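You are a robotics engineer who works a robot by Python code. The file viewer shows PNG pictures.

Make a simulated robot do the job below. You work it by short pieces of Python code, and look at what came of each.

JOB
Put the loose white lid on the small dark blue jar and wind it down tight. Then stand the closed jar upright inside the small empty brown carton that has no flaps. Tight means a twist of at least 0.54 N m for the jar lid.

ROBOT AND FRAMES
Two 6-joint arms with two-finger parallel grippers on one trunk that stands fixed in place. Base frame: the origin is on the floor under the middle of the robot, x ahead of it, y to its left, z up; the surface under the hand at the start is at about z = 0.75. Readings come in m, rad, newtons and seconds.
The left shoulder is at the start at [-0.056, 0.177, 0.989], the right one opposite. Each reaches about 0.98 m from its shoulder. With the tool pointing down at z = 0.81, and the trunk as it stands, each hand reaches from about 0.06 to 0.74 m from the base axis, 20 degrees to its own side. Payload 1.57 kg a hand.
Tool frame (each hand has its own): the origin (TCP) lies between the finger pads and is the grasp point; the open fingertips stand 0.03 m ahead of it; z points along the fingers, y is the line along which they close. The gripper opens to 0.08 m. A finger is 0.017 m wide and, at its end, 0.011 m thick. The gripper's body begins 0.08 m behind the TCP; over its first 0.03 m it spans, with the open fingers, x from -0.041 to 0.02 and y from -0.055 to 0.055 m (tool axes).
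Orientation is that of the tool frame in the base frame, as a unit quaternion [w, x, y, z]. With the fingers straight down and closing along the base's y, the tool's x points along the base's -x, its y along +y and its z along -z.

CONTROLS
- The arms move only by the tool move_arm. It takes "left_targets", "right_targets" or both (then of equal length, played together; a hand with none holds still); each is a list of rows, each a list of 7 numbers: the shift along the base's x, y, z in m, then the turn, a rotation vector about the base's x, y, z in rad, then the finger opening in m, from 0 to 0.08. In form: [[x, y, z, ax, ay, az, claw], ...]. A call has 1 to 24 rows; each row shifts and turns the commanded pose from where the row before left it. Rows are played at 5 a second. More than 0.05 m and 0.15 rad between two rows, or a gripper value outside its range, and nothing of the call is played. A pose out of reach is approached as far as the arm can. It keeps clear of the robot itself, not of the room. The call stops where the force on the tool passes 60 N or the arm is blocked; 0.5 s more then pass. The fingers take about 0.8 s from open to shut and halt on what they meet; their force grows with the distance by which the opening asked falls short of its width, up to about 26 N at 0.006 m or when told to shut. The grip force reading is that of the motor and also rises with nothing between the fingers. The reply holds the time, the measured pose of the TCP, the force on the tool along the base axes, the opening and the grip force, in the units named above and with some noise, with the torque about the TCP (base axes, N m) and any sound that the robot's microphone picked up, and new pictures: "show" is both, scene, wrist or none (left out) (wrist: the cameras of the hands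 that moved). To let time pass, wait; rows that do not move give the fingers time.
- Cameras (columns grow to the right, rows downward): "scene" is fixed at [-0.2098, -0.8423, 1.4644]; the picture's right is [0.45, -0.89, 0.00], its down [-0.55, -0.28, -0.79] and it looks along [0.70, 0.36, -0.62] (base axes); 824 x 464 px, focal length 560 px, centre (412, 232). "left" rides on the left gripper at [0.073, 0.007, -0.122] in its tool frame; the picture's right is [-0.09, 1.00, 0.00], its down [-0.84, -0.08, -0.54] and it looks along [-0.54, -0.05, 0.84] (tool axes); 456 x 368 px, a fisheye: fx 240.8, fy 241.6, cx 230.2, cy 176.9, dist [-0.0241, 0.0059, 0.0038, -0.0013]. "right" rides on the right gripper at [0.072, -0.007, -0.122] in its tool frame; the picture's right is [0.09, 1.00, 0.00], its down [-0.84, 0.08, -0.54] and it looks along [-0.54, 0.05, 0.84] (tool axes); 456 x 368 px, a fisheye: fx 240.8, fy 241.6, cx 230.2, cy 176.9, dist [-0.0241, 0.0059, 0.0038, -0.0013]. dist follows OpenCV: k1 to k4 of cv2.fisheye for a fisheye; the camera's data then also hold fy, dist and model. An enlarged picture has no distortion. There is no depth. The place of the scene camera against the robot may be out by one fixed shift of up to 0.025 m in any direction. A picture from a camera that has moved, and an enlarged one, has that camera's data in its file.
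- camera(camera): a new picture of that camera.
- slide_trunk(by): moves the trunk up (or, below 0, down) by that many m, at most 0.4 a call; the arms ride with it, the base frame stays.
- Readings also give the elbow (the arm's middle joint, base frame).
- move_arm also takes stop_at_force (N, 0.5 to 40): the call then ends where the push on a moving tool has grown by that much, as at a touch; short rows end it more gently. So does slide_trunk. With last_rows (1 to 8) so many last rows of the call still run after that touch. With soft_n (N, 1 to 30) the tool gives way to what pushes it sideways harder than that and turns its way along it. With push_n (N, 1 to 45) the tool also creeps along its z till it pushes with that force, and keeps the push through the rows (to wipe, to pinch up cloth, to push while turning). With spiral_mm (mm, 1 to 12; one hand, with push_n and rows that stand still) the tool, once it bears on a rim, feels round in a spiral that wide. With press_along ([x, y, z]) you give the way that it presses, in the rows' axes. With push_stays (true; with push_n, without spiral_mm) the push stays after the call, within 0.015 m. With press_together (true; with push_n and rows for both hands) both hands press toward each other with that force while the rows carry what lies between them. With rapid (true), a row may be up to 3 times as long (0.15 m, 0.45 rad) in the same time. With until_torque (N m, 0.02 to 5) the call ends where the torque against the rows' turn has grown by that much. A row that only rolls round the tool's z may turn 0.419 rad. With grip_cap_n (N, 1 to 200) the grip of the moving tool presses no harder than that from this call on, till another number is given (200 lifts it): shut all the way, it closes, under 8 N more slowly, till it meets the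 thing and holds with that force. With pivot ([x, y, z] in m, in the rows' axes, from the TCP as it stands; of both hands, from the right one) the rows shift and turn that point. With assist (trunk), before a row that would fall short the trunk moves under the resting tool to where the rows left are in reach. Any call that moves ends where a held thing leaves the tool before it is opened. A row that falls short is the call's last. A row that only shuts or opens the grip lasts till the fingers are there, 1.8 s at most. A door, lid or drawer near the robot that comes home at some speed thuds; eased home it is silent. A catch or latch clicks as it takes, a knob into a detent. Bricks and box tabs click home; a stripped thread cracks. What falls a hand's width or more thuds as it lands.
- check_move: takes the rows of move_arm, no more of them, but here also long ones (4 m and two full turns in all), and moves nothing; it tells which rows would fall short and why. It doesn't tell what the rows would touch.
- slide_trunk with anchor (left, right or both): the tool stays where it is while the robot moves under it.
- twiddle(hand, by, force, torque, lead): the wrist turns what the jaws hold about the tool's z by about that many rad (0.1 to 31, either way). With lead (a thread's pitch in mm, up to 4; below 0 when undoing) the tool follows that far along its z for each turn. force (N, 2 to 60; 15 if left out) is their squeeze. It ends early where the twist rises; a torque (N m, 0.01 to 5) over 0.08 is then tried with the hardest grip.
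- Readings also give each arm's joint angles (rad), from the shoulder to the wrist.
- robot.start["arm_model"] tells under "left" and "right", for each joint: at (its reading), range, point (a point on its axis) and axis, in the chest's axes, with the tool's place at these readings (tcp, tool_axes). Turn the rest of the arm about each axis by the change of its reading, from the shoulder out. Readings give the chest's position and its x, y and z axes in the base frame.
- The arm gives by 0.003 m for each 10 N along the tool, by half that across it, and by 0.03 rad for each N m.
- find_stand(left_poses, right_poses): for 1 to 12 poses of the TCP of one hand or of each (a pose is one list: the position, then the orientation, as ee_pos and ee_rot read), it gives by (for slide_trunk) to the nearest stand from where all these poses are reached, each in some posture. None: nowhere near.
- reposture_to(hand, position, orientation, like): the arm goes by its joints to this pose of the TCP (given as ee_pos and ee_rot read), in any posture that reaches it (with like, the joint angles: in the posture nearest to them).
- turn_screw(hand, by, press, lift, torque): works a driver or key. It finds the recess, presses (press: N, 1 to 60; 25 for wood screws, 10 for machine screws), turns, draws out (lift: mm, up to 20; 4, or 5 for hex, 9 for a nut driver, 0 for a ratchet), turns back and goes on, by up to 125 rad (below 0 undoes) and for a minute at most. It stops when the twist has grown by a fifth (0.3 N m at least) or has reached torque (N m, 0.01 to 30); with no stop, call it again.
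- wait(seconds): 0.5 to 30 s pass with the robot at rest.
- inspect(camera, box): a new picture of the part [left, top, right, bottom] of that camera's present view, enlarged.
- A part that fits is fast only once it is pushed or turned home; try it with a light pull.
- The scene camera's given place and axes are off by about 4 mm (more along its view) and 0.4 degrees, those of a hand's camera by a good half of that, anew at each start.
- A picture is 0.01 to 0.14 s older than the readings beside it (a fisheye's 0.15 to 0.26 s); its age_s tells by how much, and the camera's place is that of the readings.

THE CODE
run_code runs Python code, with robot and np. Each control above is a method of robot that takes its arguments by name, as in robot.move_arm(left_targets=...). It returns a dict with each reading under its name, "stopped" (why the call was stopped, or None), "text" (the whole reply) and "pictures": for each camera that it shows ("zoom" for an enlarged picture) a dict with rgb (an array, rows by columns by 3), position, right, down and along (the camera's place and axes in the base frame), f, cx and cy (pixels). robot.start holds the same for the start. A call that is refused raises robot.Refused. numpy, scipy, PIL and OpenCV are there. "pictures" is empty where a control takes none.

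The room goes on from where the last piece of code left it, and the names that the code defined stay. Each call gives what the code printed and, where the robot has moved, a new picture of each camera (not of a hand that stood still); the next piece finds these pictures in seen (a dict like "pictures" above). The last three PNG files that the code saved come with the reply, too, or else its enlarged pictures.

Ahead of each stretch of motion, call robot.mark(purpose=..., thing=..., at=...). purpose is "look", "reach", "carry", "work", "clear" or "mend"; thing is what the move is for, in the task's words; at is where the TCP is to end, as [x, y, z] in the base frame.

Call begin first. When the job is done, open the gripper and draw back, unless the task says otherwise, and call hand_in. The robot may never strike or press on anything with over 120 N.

Request:
begin()

```text
The code runs in /workdir/runs/start0.
t: 0.0
left_ee_pos: [0.5296, -0.03, 1.1043]
left_ee_rot: [0.001, 0.0, 1.0, 0.0]
left_ft_force: [-0.1, -0.3, 0.2]
left_ft_torque: [-0.01, 0.0, 0.0]
left_gripper_width: 0.0801
left_grasp_force: 0.2
left_joint angles: [-0.372, 0.543, 0.0, 1.175, -0.052, 1.435, 0.375]
left_elbow: [0.1505, 0.1127, 1.2546]
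right_ee_pos: [0.0567, -0.5162, 1.04]
right_ee_rot: [0.0, 0.0, 1.0, 0.0]
right_ft_force: [-0.2, 0.6, 0.1]
right_ft_torque: [-0.02, -0.02, -0.03]
right_gripper_width: 0.0803
right_grasp_force: 0.1
right_joint angles: [1.36, -0.19, 0.0, 1.738, 0.141, 1.541, -1.363]
right_elbow: [-0.021, -0.1163, 1.326]
trunk travel left (down, up): [-0.272, 0.056]
chest position: [-0.0853, 0.0001, 0.9929]
chest axes: [[0.9895, 0.0002, -0.1448], [-0.0002, 1.0, 0.0], [0.1448, 0.0, 0.9895]]
at 0 s; pictures: scene, right, left
```

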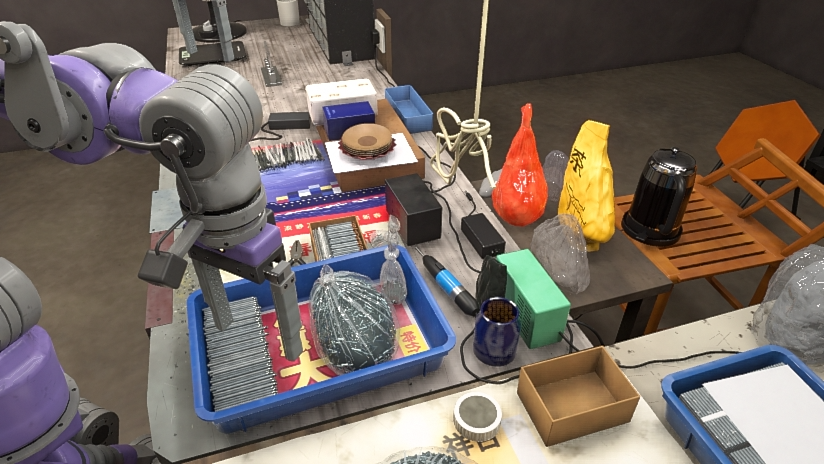

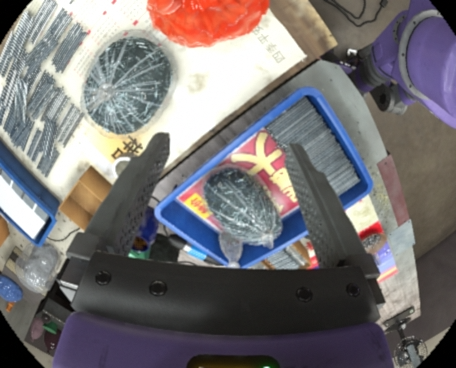

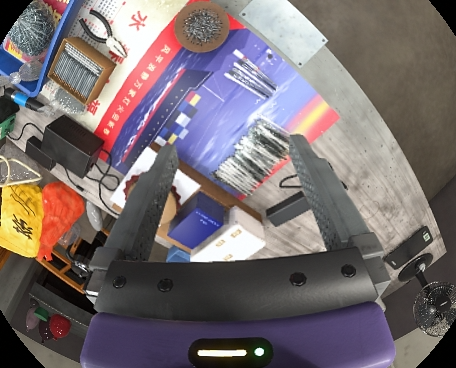

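```python
import json
print(robot.start.keys())
print(robot.start['arm_model'])
for k,v in robot.start['pictures'].items():
    print(k,{a:(b if a!='rgb' else b.shape) for a,b in v.items()})
from PIL import Image
r=robot.inspect(camera='scene',box=[430,270,660,464])
print(r['text'])
Image.fromarray(r['pictures']['zoom']['rgb']).save('a.png')
print({a:(b if a!='rgb' else b.shape) for a,b in r['pictures']['zoom'].items()})
r=robot.inspect(camera='scene',box=[450,285,550,375])
Image.fromarray(r['pictures']['zoom']['rgb']).save('b.png'); zj=r['pictures']['zoom']
r=robot.inspect(camera='scene',box=[435,378,525,450])
Image.fromarray(r['pictures']['zoom']['rgb']).save('c.png'); zl=r['pictures']['zoom']
```

```text
dict_keys(['stopped', 'text', 't', 'left_ee_pos', 'left_ee_rot', 'left_ft_force', 'left_ft_torque', 'left_gripper_width', 'left_grasp_force', 'left_joint angles', 'left_elbow', 'right_ee_pos', 'right_ee_rot', 'right_ft_force', 'right_ft_torque', 'right_gripper_width', 'right_grasp_force', 'right_joint angles', 'right_elbow', 'trunk travel left (down, up)', 'chest position', 'chest axes', 'pictures', 'arm_model'])
{'left': {'at': [-0.37158, 0.54332, 0.0, 1.17478, -0.05306, 1.43553, 0.37525], 'range': [[-2.25147, 2.25147], [-0.90757, 1.46608], [0.0, 0.0], [0.48869, 2.9147], [-2.86234, 2.86234], [-2.00713, 2.00713], [-3.00197, 3.00197]], 'point': [[0.03, 0.1766, -0.1619], [0.03, 0.1766, 0.0], [0.0796, 0.1572, 0.0881], [0.1953, 0.1121, 0.2938], [0.4677, 0.006, 0.416], [0.5609, -0.0303, 0.416], [0.5703, -0.0303, 0.3516]], 'axis': [[0.0, 0.0, 1.0], [0.0, 0.0, 0.0], [0.0, 0.0, 0.0], [0.0, 0.0, 0.0], [-0.9318, 0.363, 0.0], [0.3625, 0.9305, 0.0531], [-0.1448, 0.0, 0.9895]], 'slides': [False, False, False, False, False, False, False], 'tcp': [0.5927, -0.0303, 0.1983], 'tool_axes':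 [[-0.9895, -0.0002, -0.1448], [-0.0002, 1.0, 0.0], [0.1448, 0.0, -0.9895]]}, 'right': {'at': [1.36048, -0.18972, 0.0, 1.73887, 0.14224, 1.54043, -1.36258], 'range': [[-2.25147, 2.25147], [-0.90757, 1.46608], [0.0, 0.0], [0.48869, 2.9147], [-2.86234, 2.86234], [-2.00713, 2.00713], [-3.00197, 3.00197]], 'point': [[0.03, -0.1766, -0.1619], [0.03, -0.1766, 0.0], [0.0259, -0.1576, 0.1011], [0.0165, -0.1132, 0.337], [0.0817, -0.4187, 0.284], [0.1026, -0.5165, 0.284], [0.112, -0.5165, 0.2197]], 'axis': [[0.0, 0.0, -1.0], [0.0, 0.0, 0.0], [0.0, 0.0, 0.0], [0.0, 0.0, 0.0], [0.2088, -0.978, 0.0], [0.9681, 0.2067, 0.1417], [0.1449, -0.0001, -0.9895]], 'slides': [False, False, False, False, False, False, False], 'tcp': [0.1345, -0.5165, 0.0663], 'tool_axes': [[-0.9894, 0.0, -0.1449], [0.0, 1.0, -0.0001], [0.1449, -0.0001, -0.9895]]}}
scene {'position': array([-0.2098, -0.8423,  1.4644]), 'right': array([ 0.4542, -0.8909,  0.    ]), 'down': array([-0.55  , -0.2804, -0.7867]), 'along': array([ 0.7008,  0.3573, -0.6174]), 'f': 559.8, 'cx': 412.0, 'cy': 232.0, 'age_s': 0.053, 'rgb': (464, 824, 3)}
right {'position': array([-0.0149, -0.5228,  1.1601]), 'right': array([-9.220e-02,  9.957e-01,  1.000e-04]), 'down': array([0.8365, 0.0775, 0.5425]), 'along': array([ 0.5402,  0.05  , -0.8401]), 'f': 240.8, 'cx': 230.2, 'cy': 176.9, 'fy': 241.6, 'dist': array([-0.0241,  0.0059,  0.0038, -0.0013]), 'model': 'fisheye', 'age_s': 0.25, 'rgb': (368, 456, 3)}
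left {'position': array([ 0.4577, -0.0238,  1.2261]), 'right': array([ 9.140e-02,  9.958e-01, -1.000e-04]), 'down': array([ 0.8372, -0.0768,  0.5414]), 'along': array([ 0.5392, -0.0496, -0.8408]), 'f': 240.8, 'cx': 230.2, 'cy': 176.9, 'fy': 241.6, 'dist': array([-0.0241,  0.0059,  0.0038, -0.0013]), 'model': 'fisheye', 'age_s': 0.229, 'rgb': (368, 456, 3)}
2.39 times; it has an f, cx and cy of its own
{'position': array([-0.2098, -0.8423,  1.4644]), 'right': array([ 0.4542, -0.8909,  0.    ]), 'down': array([-0.55  , -0.2804, -0.7867]), 'along': array([ 0.7008,  0.3573, -0.6174]), 'f': 1338.8, 'cx': 93.9, 'cy': -90.9, 'age_s': 0.053, 'rgb': (464, 824, 3)}
at 0 s; pictures: a.png, b.png, c.png
```

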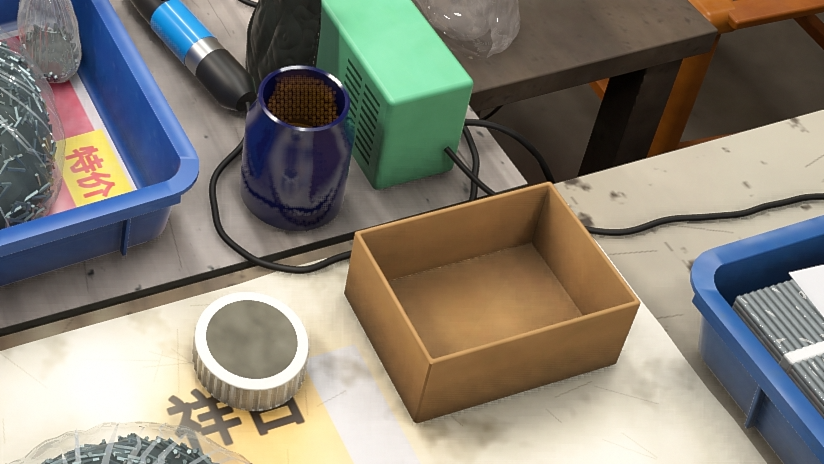

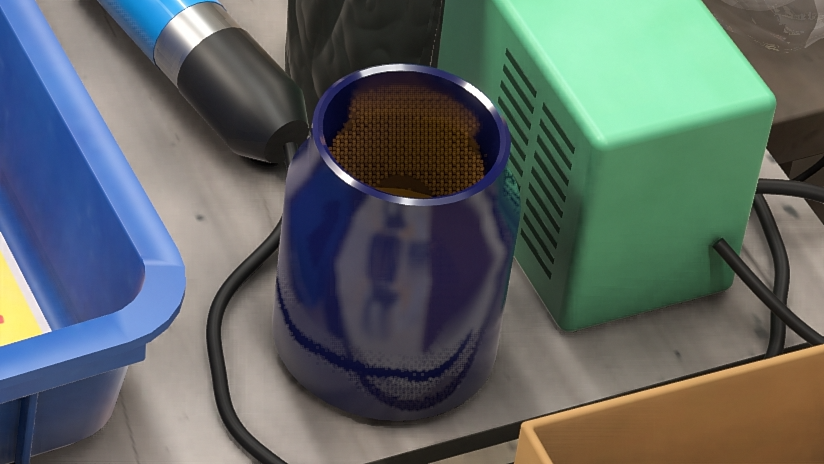

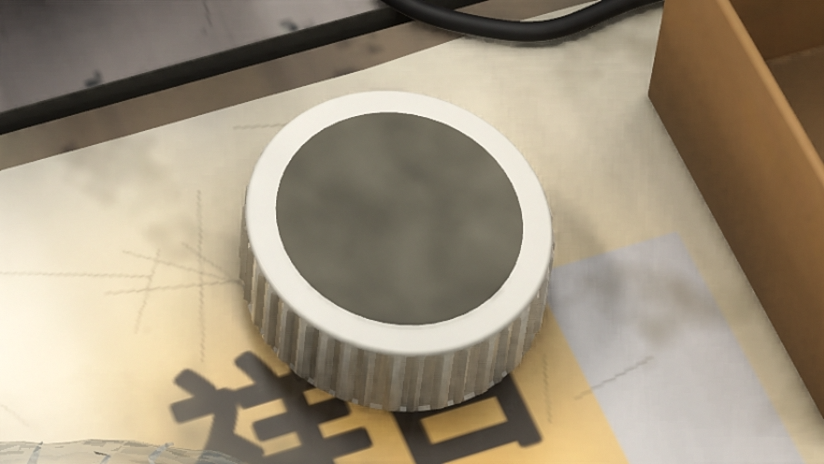

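```python
r=robot.inspect(camera='right',box=[30,110,210,290])
zr=r['pictures']['zoom']
print({a:(b if a!='rgb' else b.shape) for a,b in zr.items()})
Image.fromarray(zr['rgb']).resize((912,736),Image.LANCZOS).save('a.png')
r=robot.camera(camera='right'); pr0=r['pictures']['right']
Image.fromarray(pr0['rgb']).resize((456*3,368*3),Image.LANCZOS).save('b.png')
r=robot.camera(camera='scene'); ps0=r['pictures']['scene']
Image.fromarray(ps0['rgb']).resize((824*2,464*2),Image.LANCZOS).save('c.png')
```

```text
{'position': array([-0.0149, -0.5228,  1.1601]), 'right': array([-9.220e-02,  9.957e-01,  1.000e-04]), 'down': array([0.8365, 0.0775, 0.5425]), 'along': array([ 0.5402,  0.05  , -0.8401]), 'f': 385.0, 'cx': 488.2, 'cy': 165.1, 'age_s': 0.25, 'rgb': (456, 456, 3)}
at 0 s; pictures: a.png, b.png, c.png
```

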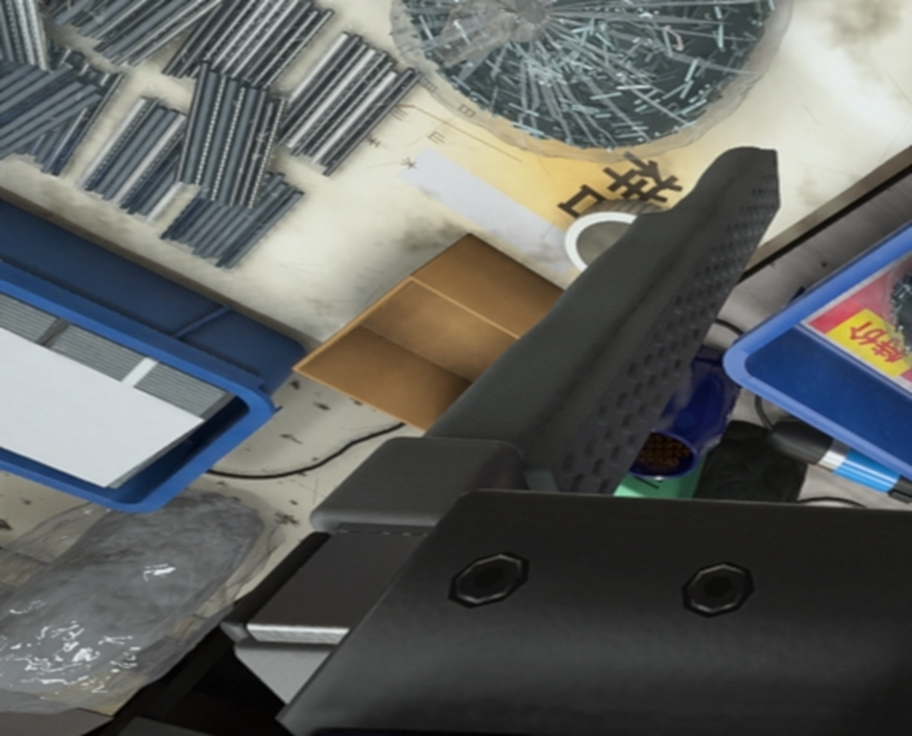

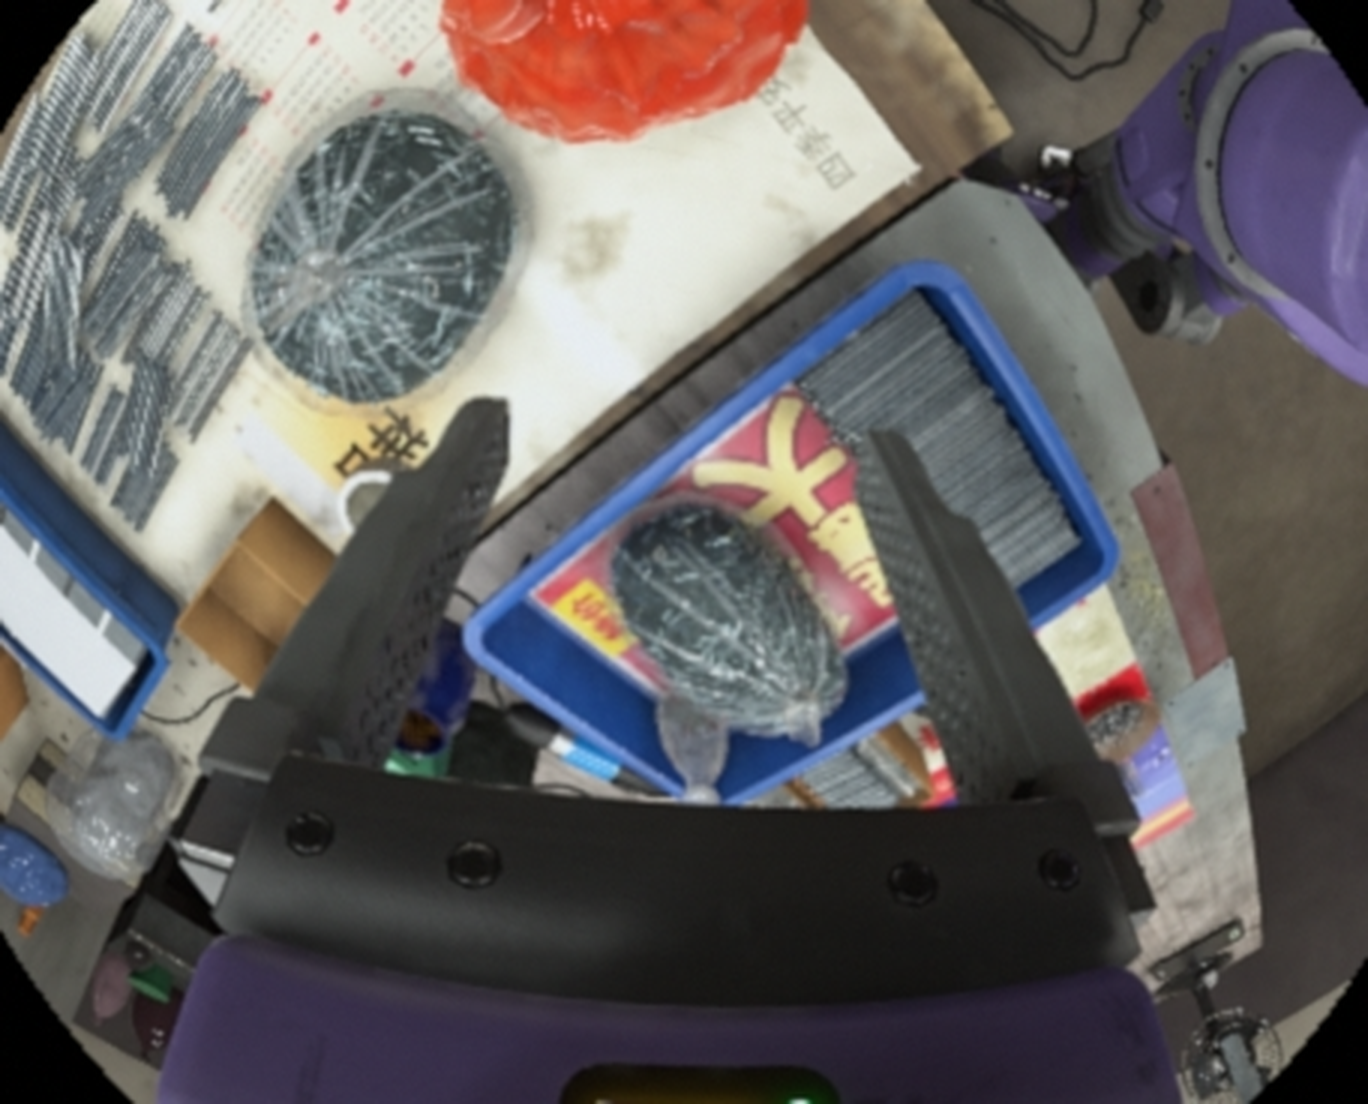

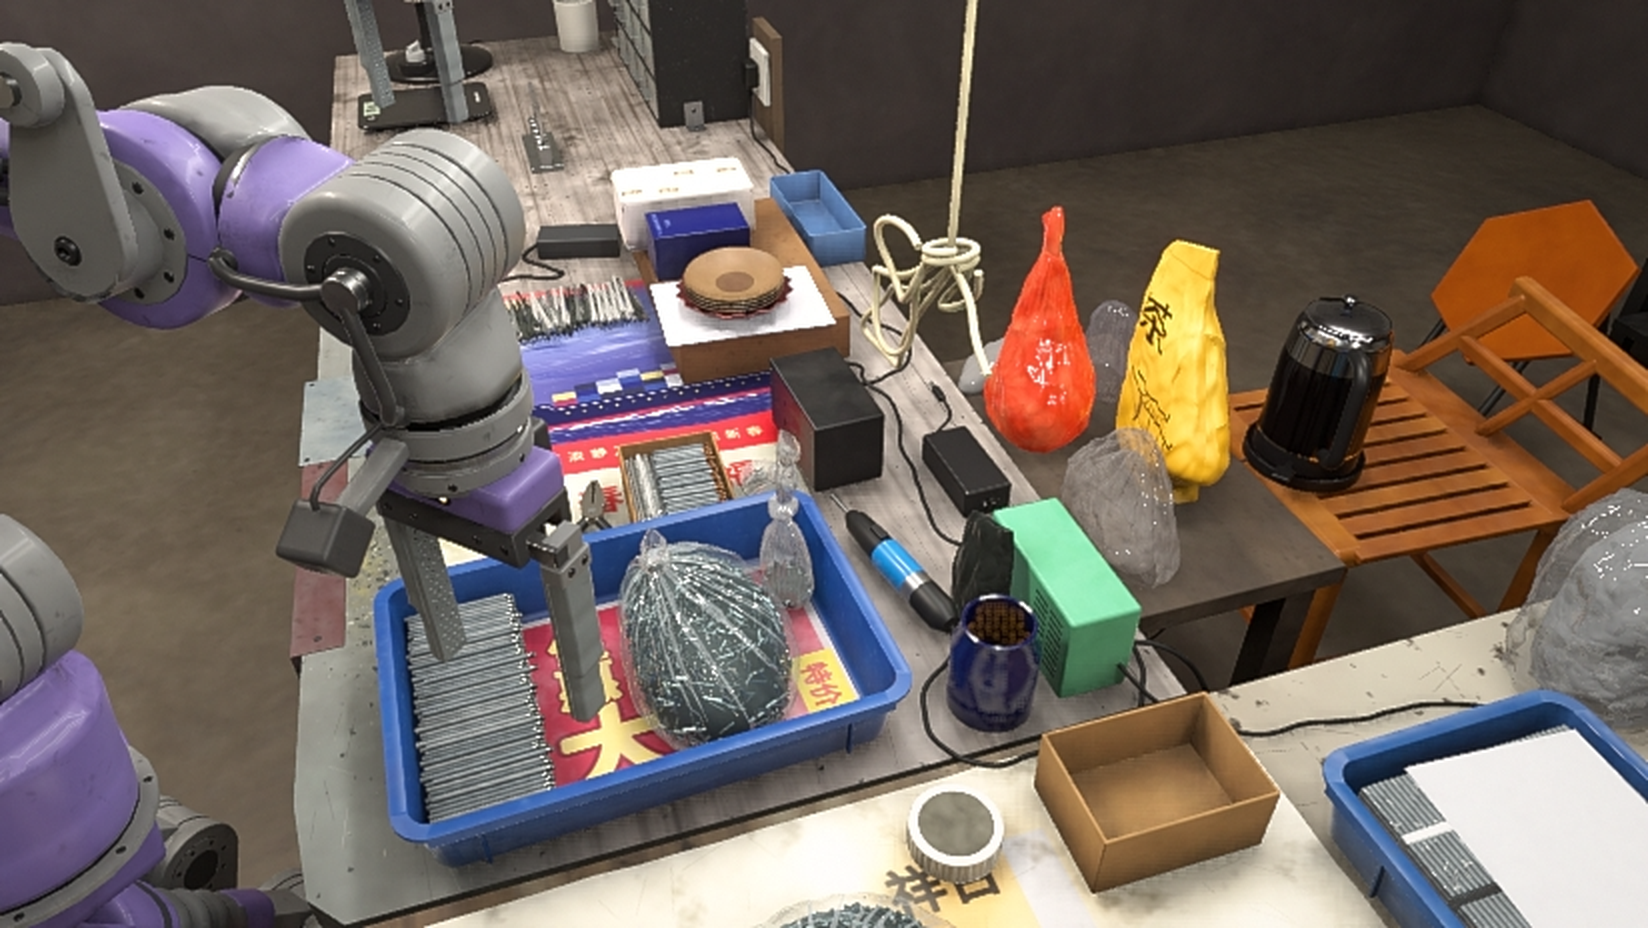

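```python
import cv2
from scipy.spatial.transform import Rotation as Rot
from scipy.optimize import least_squares
def ray(p,u,v):
    if p.get('model')=='fisheye':
        K=np.array([[p['f'],0,p['cx']],[0,p['fy'],p['cy']],[0,0,1]])
        xd=(u-p['cx'])/p['f']; yd=(v-p['cy'])/p['fy']; td=np.hypot(xd,yd); t=td; k=p['dist']
        for i in range(20): t=td/(1+k[0]*t**2+k[1]*t**4+k[2]*t**6+k[3]*t**8)
        d=np.sin(t)*(xd*p['right']+yd*p['down'])/max(td,1e-9)+np.cos(t)*p['along']
    else:
        d=(u-p['cx'])/p['f']*p['right']+(v-p['cy'])/p['f']*p['down']+p['along']
    return np.array(p['position']),d/np.linalg.norm(d)
def proj(p,X):
    X=np.atleast_2d(X)-p['position']
    x=X@p['right'];y=X@p['down'];z=X@p['along']
    if p.get('model')=='fisheye':
        r=np.hypot(x,y); t=np.arctan2(r,z); k=p['dist']; td=t*(1+k[0]*t**2+k[1]*t**4+k[2]*t**6+k[3]*t**8)
        return np.c_[p['cx']+p['f']*td*x/r,p['cy']+p['fy']*td*y/r]
    return np.c_[p['cx']+p['f']*x/z,p['cy']+p['f']*y/z]
def onz(p,u,v,z):
    o,d=ray(p,u,v); return o+d*(z-o[2])/d[2]
def tri(*rs):
    A=np.zeros((3,3));b=np.zeros(3)
    for o,d in rs:
        M=np.eye(3)-np.outer(d,d);A+=M;b+=M@o
    X=np.linalg.solve(A,b)
    return X,[float(np.linalg.norm(np.cross(X-o,d))) for o,d in rs]
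np.set_printoptions(precision=4,suppress=True)
pl0=robot.start['pictures']['left']
Z=lambda u,v:(u/2,v*456/736)
print('carton top near',tri(ray(ps0,1102/2,843/2),ray(zr,*Z(411,278))))
print('carton bot near',tri(ray(ps0,1094/2,892/2),ray(zr,*Z(470,234))))
print('carton top right',tri(ray(ps0,1279/2,792/2),ray(zr,*Z(294,369))))
print('jar mouth',tri(ray(zj,412,135),ray(zr,*Z(661,455))))
print('tray corner',tri(ray(ps0,905/2,690/2),ray(pr0,467/3,640/3)))
print('yellow corner',tri(ray(ps0,862/2,700/2),ray(pr0,529/3,595/3)))
print('fingertips R',proj(ps0,[[0.0567,-0.5162+.04,1.01],[0.0567,-0.5162-.04,1.01]])*2)
print('fingertips L',proj(ps0,[[0.5296,-0.03+.04,1.0743],[0.5296,-0.03-.04,1.0743]])*2)
for z in [.74,.75,.77,.79]:
    print(z,'lid',onz(zl,399,220,z), 'jarbase',onz(zj,385,340,z))
r=robot.inspect(camera='scene',box=[180,260,330,380]); zf=r['pictures']['zoom']; Image.fromarray(zf['rgb']).save('a.png')
r=robot.inspect(camera='scene',box=[150,0,270,75]); zfl=r['pictures']['zoom']; Image.fromarray(zfl['rgb']).save('b.png')
Image.fromarray(pl0['rgb']).resize((456*3,368*3),Image.LANCZOS).save('c.png')
print(proj(zf,[[0.0567,-0.5162+.04,1.01],[0.0567,-0.5162-.04,1.01]]))
print(proj(zfl,[[0.5296,-0.03+.04,1.0743],[0.5296,-0.03-.04,1.0743]]))
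```

```text
carton top near (array([ 0.2526, -0.8119,  0.8084]), [0.002710968226963181, 0.002710968226963122])
carton bot near (array([ 0.2553, -0.8147,  0.7458]), [0.0037813599492997592, 0.0037813599492997813])
carton top right (array([ 0.3469, -0.9098,  0.8074]), [0.003420946506877207, 0.0034209465068772834])
jar mouth (array([ 0.3959, -0.6875,  0.8275]), [0.0008941594120660143, 0.000894159412066008])
tray corner (array([ 0.3133, -0.6436,  0.8096]), [0.0016859540861971646, 0.0016859540861972493])
yellow corner (array([ 0.3104, -0.6074,  0.7707]), [0.009112890218465423, 0.009112890218465444])
fingertips R [[440.0522 666.6248]
 [560.8903 720.8915]]
fingertips L [[378.2021 107.3823]
 [442.9904 121.7996]]
0.74 lid [ 0.2706 -0.7075  0.74  ] jarbase [ 0.3914 -0.689   0.74  ]
0.75 lid [ 0.264  -0.7093  0.75  ] jarbase [ 0.3831 -0.6911  0.75  ]
0.77 lid [ 0.2507 -0.713   0.77  ] jarbase [ 0.3665 -0.6954  0.77  ]
0.79 lid [ 0.2374 -0.7168  0.79  ] jarbase [ 0.3499 -0.6996  0.79  ]
[[276.8214 283.4304]
 [510.4354 388.3431]]
[[282.7764 332.225 ]
 [483.1769 376.8199]]
at 0 s; pictures: a.png, b.png, c.png
```

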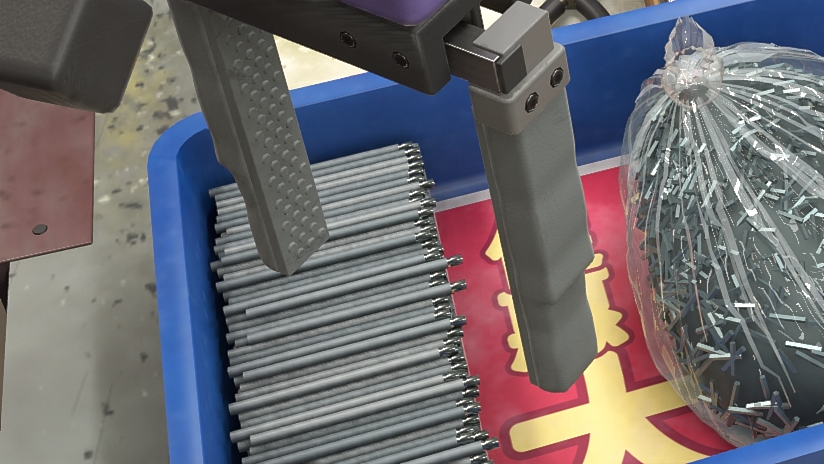

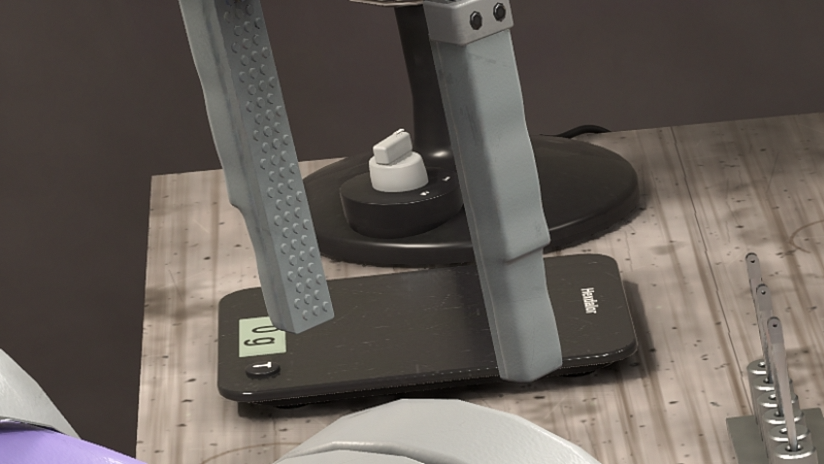

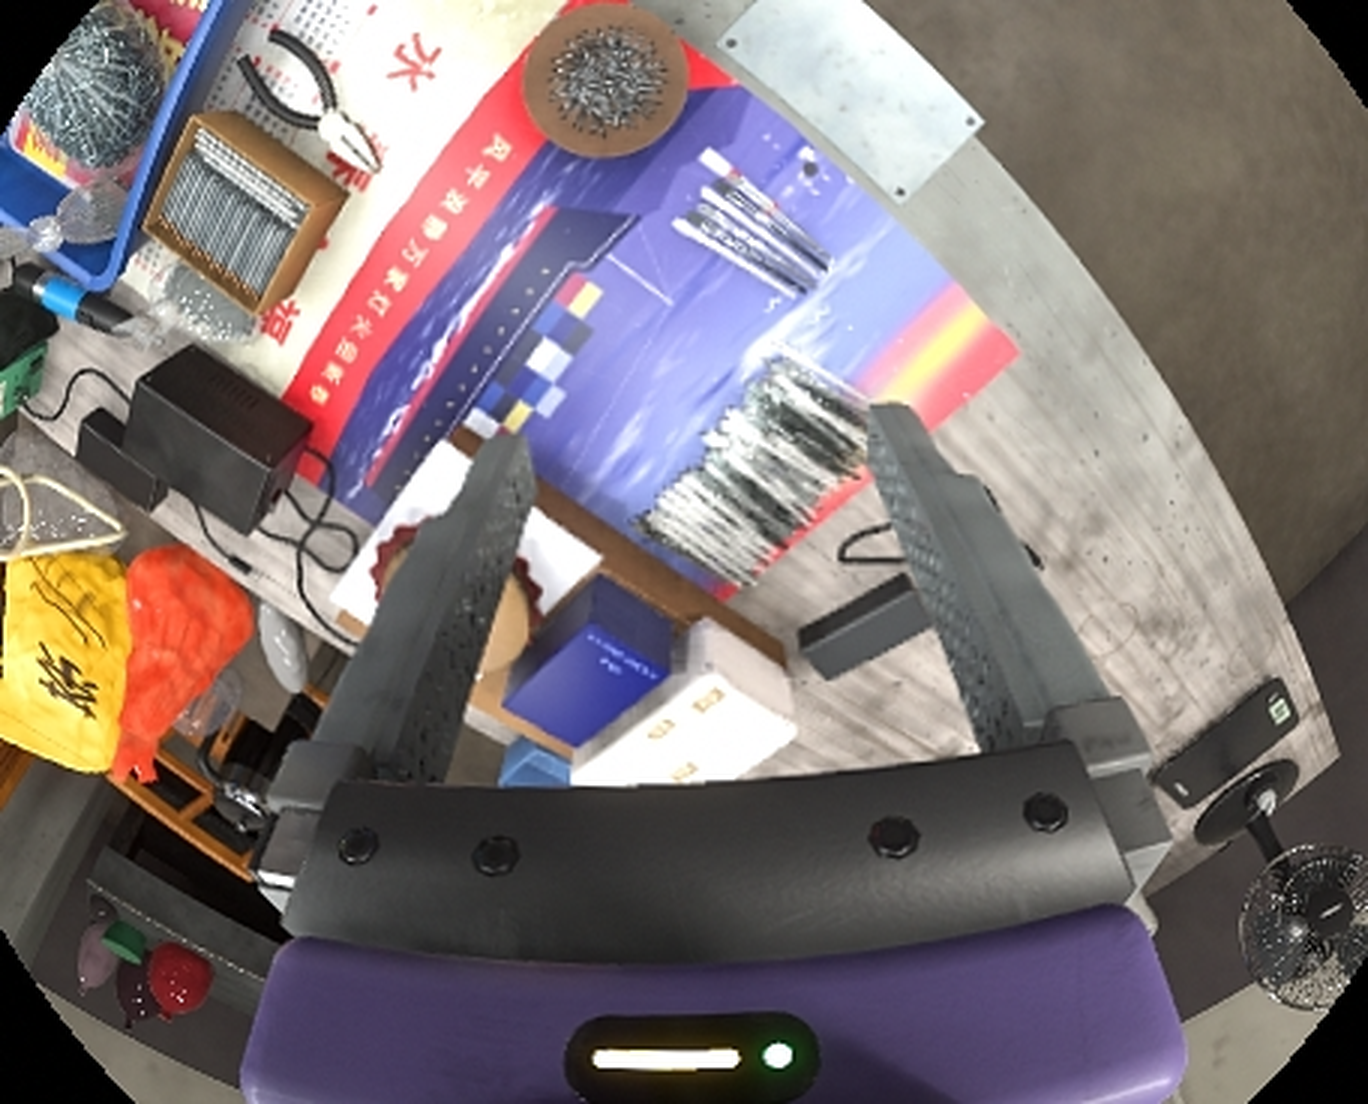

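```python
def adj(p,x):
    q=dict(p); R=Rot.from_rotvec(x[3:6]).as_matrix()
    q['position']=np.array(p['position'])+x[:3]
    for k in ['right','down','along']: q[k]=R@p[k]
    return q
known=[(zf,[0.0567,-0.5162+.0401,1.01],(309,259)),(zfl,[0.5296,0.01,1.0743],(315,326))]
pairs=[((1102/2,843/2),zr,Z(411,278)),((1094/2,892/2),zr,Z(470,234)),((1279/2,792/2),zr,Z(294,369)),
 ((304/2,381/2),pl0,(986/3,122/3)),((716/2,432/2),pl0,(255/3,318/3)),((620/2,447/2),pl0,(336/3,196/3)),((650/2,286/2),pl0,(603/3,556/3)),((668/2,347/2),pl0,(443/3,440/3)),((836/2,323/2),pl0,(329/3,600/3)),((811/2,430/2),pl0,(135/3,381/3))]
def res(x):
    r=[]
    for p,X,uv in known: r+=list((proj(adj(p,x),X)[0]-uv)/p['f']*560/0.7)
    for uv,p,uv2 in pairs:
        o1,d1=ray(adj(ps0,x),*uv);o2,d2=ray(p,*uv2);n=np.cross(d1,d2);n/=np.linalg.norm(n)
        r.append((o1-o2)@n/0.004)
    r+=list(x[:3]/0.015)+list(x[3:]/0.005)
    return np.array(r)
s=least_squares(res,np.zeros(6),loss='soft_l1');xs=s.x;print(xs,res(xs))
S=lambda p:adj(p,xs)
for uv,p,uv2 in pairs: print(tri(ray(S(ps0),*uv),ray(p,*uv2)))
print('jar mouth',tri(ray(S(zj),412,135),ray(zr,*Z(661,455))))
def circ(p,pts,z):
    P=np.array([onz(p,u,v,z)[:2] for u,v in pts])
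    s=least_squares(lambda c:np.linalg.norm(P-c[:2],axis=1)-c[2],[*P.mean(0),.03]);return s.x,np.abs(s.fun).max()
lidtop=[(246,210),(390,91),(553,235),(410,354),(290,310),(510,318),(500,137),(290,122)]
for z in [.77,.775,.78]: print('lid top',z,circ(S(zl),lidtop,z))
print('lid bot',circ(S(zl),[(400,411),(300,381),(500,379),(258,333),(536,330)],.75))
jm=[(313,128),(400,64),(511,145),(420,205),(345,183),(485,188),(480,92),(340,82)]
for z in [.83,.84,.85]: print('jar top',z,circ(S(zj),jm,z))
print('jar bot',circ(S(zj),[(385,421),(320,404),(450,408),(284,365),(490,370)],.75))
zc=None
for n,uv,z in [('carton tl',(1043,734),.81),('carton tfar',(1206,692),.81),('carton tr',(1279,792),.81),('carton tn',(1102,843),.81),('carton bl',(1034,783),.75),('carton bn',(1094,892),.75),('carton br',(1260,843),.75),('green b',(1060,698),.75),('green b2',(1124,683),.75),('green t',(1073,627),.835),('green t2',(1140,608),.835),('green t3',(992,512),.835)]:
    print(n,onz(S(ps0),uv[0]/2,uv[1]/2,z))
```

```text
[-0.0118  0.0011  0.0008 -0.0004 -0.0013  0.0006] [-0.0682  0.199   0.0737 -0.1923  0.6704  0.2083  0.0878  0.6952 -0.7217
 -3.1358 -0.1164  0.3318 -0.0846  0.7043 -0.7879  0.0762  0.0538 -0.0709
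 -0.2536  0.112 ]
(array([ 0.2478, -0.8104,  0.8081]), [0.0013408127401438256, 0.0013408127401439605])
(array([ 0.2507, -0.8135,  0.7452]), [0.00041658672010652274, 0.00041658672010668027])
(array([ 0.3427, -0.9086,  0.8066]), [0.0001755919443376512, 0.0001755919443377116])
(array([0.4605, 0.1741, 0.748 ]), [0.001390334639194839, 0.001390334639194883])
(array([ 0.5332, -0.3336,  0.7973]), [0.0014434591141230572, 0.0014434591141232335])
(array([ 0.4706, -0.255 ,  0.7908]), [0.006271553562928044, 0.006271553562927991])
(array([ 0.7448, -0.1133,  0.8032]), [0.00023285688318322727, 0.0002328568831831941])
(array([ 0.6409, -0.208 ,  0.8029]), [0.0006636636204516396, 0.0006636636204516476])
(array([ 0.7687, -0.3515,  0.8041]), [0.00016919350928485403, 0.00016919350928488444])
(array([ 0.5453, -0.4373,  0.8291]), [0.001408553093661194, 0.001408553093661156])
jar mouth (array([ 0.3869, -0.6854,  0.8311]), [0.0021289863159042665, 0.0021289863159041538])
lid top 0.77 (array([ 0.2406, -0.7111,  0.0335]), np.float64(0.0007631697428662348))
lid top 0.775 (array([ 0.2373, -0.7121,  0.0333]), np.float64(0.0007576809431389456))
lid top 0.78 (array([ 0.234 , -0.713 ,  0.0331]), np.float64(0.0007521921430238485))
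lid bot (array([ 0.2401, -0.7111,  0.0343]), np.float64(0.00044016274390975413))
jar top 0.83 (array([ 0.3856, -0.6856,  0.0295]), np.float64(0.0005020726810714936))
jar top 0.84 (array([ 0.376, -0.688,  0.029]), np.float64(0.0004941685935739605))
jar top 0.85 (array([ 0.3664, -0.6905,  0.0285]), np.float64(0.0004862645060636703))
jar bot (array([ 0.3757, -0.6876,  0.0352]), np.float64(0.0008847774022929453))
carton tl [ 0.313  -0.7473  0.81  ]
carton tfar [ 0.4067 -0.8442  0.81  ]
carton tr [ 0.3396 -0.9083  0.81  ]
carton tn [ 0.2448 -0.8106  0.81  ]
carton bl [ 0.3145 -0.7473  0.75  ]
carton bn [ 0.2471 -0.8137  0.75  ]
carton br [ 0.3395 -0.9096  0.75  ]
green b [ 0.4034 -0.7395  0.75  ]
green b2 [ 0.443  -0.7819  0.75  ]
green t [ 0.4013 -0.739   0.835 ]
green t2 [ 0.445  -0.7797  0.835 ]
green t3 [ 0.5015 -0.6359  0.835 ]
at 0 s; pictures: none, as the robot has not moved
```

```python
for uv in [(370,405),(440,375),(500,310),(525,220),(420,90),(250,270),(290,375)]:
    print(uv,onz(pr0,uv[0]/3,uv[1]/3,.78))
print('knot',[onz(pr0,310/3,270/3,z) for z in (.85,.88,.91)])
print('bag edge scene',onz(S(ps0),430,448,.78))
print('red bag',[onz(pr0,u/3,v/3,.80) for u,v in [(620,138),(450,50),(800,40)]])
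def q2R(q): return Rot.from_quat([q[1],q[2],q[3],q[0]])
def R2q(R): q=R.as_quat(); return [q[3],q[0],q[1],q[2]]
Rdown=q2R([0,0,1,0])
def Rz(a): return Rot.from_rotvec([0,0,a])
print(robot.check_move(right_targets=[[0.183,-0.195,-0.15,0,0,1.8,.08],[0,0,-.105,0,0,0,.08],[0,0,.11,0,0,0,.08],[.136,.023,0,0,0,.2,.08],[0,0,-.04,0,0,0,.08],[0,0,0,0,0,-2.8,.08],[0,0,0,0,0,-2.8,.08]])['text'])
def sideR(az,el):
    z=np.array([np.cos(az)*np.cos(el),np.sin(az)*np.cos(el),-np.sin(el)])
    x=np.array([0,0,1.])-z*z[2];x/=np.linalg.norm(x);y=np.cross(z,x)
    return Rot.from_matrix(np.c_[x,y,z])
for el in [.3,.6]:
    print(robot.find_stand(left_poses=[[.376,-.688,.80]+R2q(sideR(-1.15,el))])['text'])
print(robot.find_stand(left_poses=[[.36,-.45,.96]+R2q(sideR(-1.3,0))])['text'])
```

```text
(370, 405) [ 0.1571 -0.7027  0.78  ]
(440, 375) [ 0.1361 -0.655   0.78  ]
(500, 310) [ 0.0957 -0.6179  0.78  ]
(525, 220) [ 0.0445 -0.6048  0.78  ]
(420, 90) [-0.0283 -0.6654  0.78  ]
(250, 270) [ 0.0696 -0.7797  0.78  ]
(290, 375) [ 0.1383 -0.7583  0.78  ]
knot [array([ 0.0557, -0.6966,  0.85  ]), array([ 0.0489, -0.6798,  0.88  ]), array([ 0.042, -0.663,  0.91 ])]
bag edge scene [ 0.1538 -0.6771  0.78  ]
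red bag [array([-0.0024, -0.5556,  0.8   ]), array([-0.0479, -0.643 ,  0.8   ]), array([-0.0612, -0.4753,  0.8   ])]
every row is in reach
by: None
by: None
by: 0.0
at 0 s; pictures: scene
```

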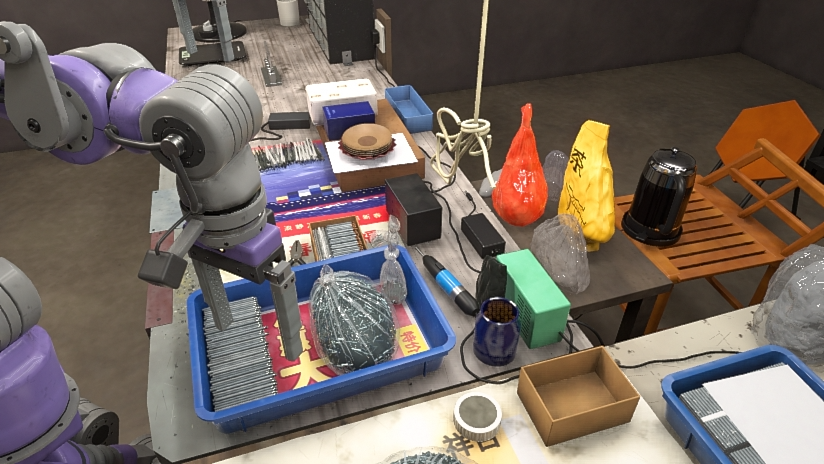

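```python
last=robot.start
def pose(h,r=None):
    r=r or last
    return np.array(r[h+'_ee_pos']),q2R(r[h+'_ee_rot'])
from math import comb
def bez(P,t):
    n=len(P)-1; return sum(comb(n,i)*(1-t)**(n-i)*t**i*np.array(P[i],float) for i in range(n+1))
def ease(n):
    v=np.minimum(1,np.minimum(np.arange(n)+.7,np.arange(n)[::-1]+.7)/2.5); return np.r_[0,np.cumsum(v)/v.sum()]
def mkrows(P,rv,g,n=None,vmax=.042,wmax=.145):
    rv=np.array(rv,float)
    for m in ([n] if n else range(2,60)):
        t=ease(m); X=np.array([bez(P,a) for a in t]); d=np.diff(X,axis=0); w=np.outer(np.diff(t),rv)
        if np.linalg.norm(d,axis=1).max()<=vmax and np.linalg.norm(w,axis=1).max()<=wmax: break
    return np.c_[d,w,np.full(len(d),g)].tolist()
def mv(**k):
    global last
    r=robot.move_arm(**k); last=r; return r
def rep(h='right',r=None):
    r=r or last
    print('t',r['t'],'stopped',r['stopped'],*[f"{k}={r[h+'_'+k]}" for k in ['ee_pos','ee_rot','ft_force','ft_torque','gripper_width','grasp_force','joint angles']])
p,R=pose('right')
robot.mark(purpose='reach',thing='white lid',at=[.240,-.711,.785])
rows=mkrows([p,[.22,-.69,1.03],[.24,-.711,.96],[.24,-.711,.86]],[0,0,1.8],.08);print(len(rows))
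r=mv(right_targets=rows);rep()
```

```text
17
t 3.9 stopped None ee_pos=[0.2422, -0.7125, 0.8593] ee_rot=[-0.001, 0.785, -0.62, -0.001] ft_force=[-0.2, 0.4, -0.8] ft_torque=[-0.02, -0.04, 0.0] gripper_width=0.0803 grasp_force=0.1 joint angles=[1.091, 0.684, 0.0, 2.004, 0.131, 1.506, -2.899]
at 4 s; pictures: scene, right
```

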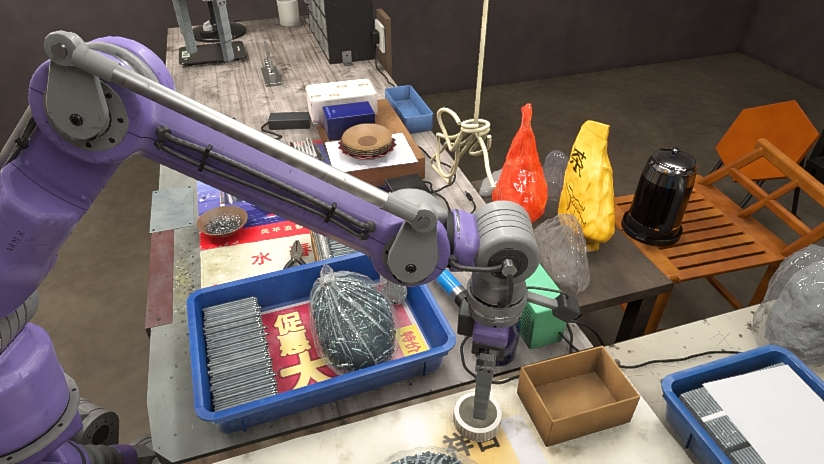

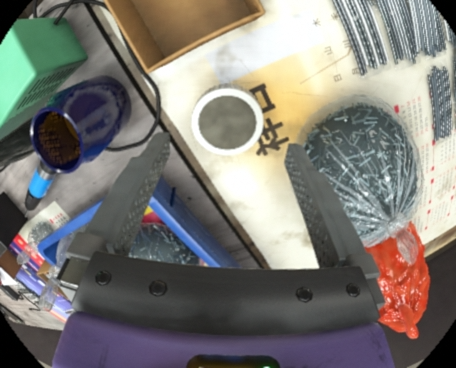

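```python
r=robot.camera(camera='right');pr1=r['pictures']['right'];print(r['text'])
Image.fromarray(pr1['rgb']).resize((456*3,368*3),Image.LANCZOS).save('a.png')
r=robot.inspect(camera='right',box=[178,70,278,170]); zl1=r['pictures']['zoom']; Image.fromarray(zl1['rgb']).resize((912,912),Image.LANCZOS).save('b.png')
r=robot.inspect(camera='right',box=[15,60,140,185]); zj1=r['pictures']['zoom']; Image.fromarray(zj1['rgb']).resize((912,912),Image.LANCZOS).save('c.png')
print(zl1['rgb'].shape,zj1['rgb'].shape,pr1['position'])
```

```text
taken
(456, 456, 3) (456, 456, 3) [ 0.2651 -0.7807  0.981 ]
at 4 s; pictures: a.png, b.png, c.png
```

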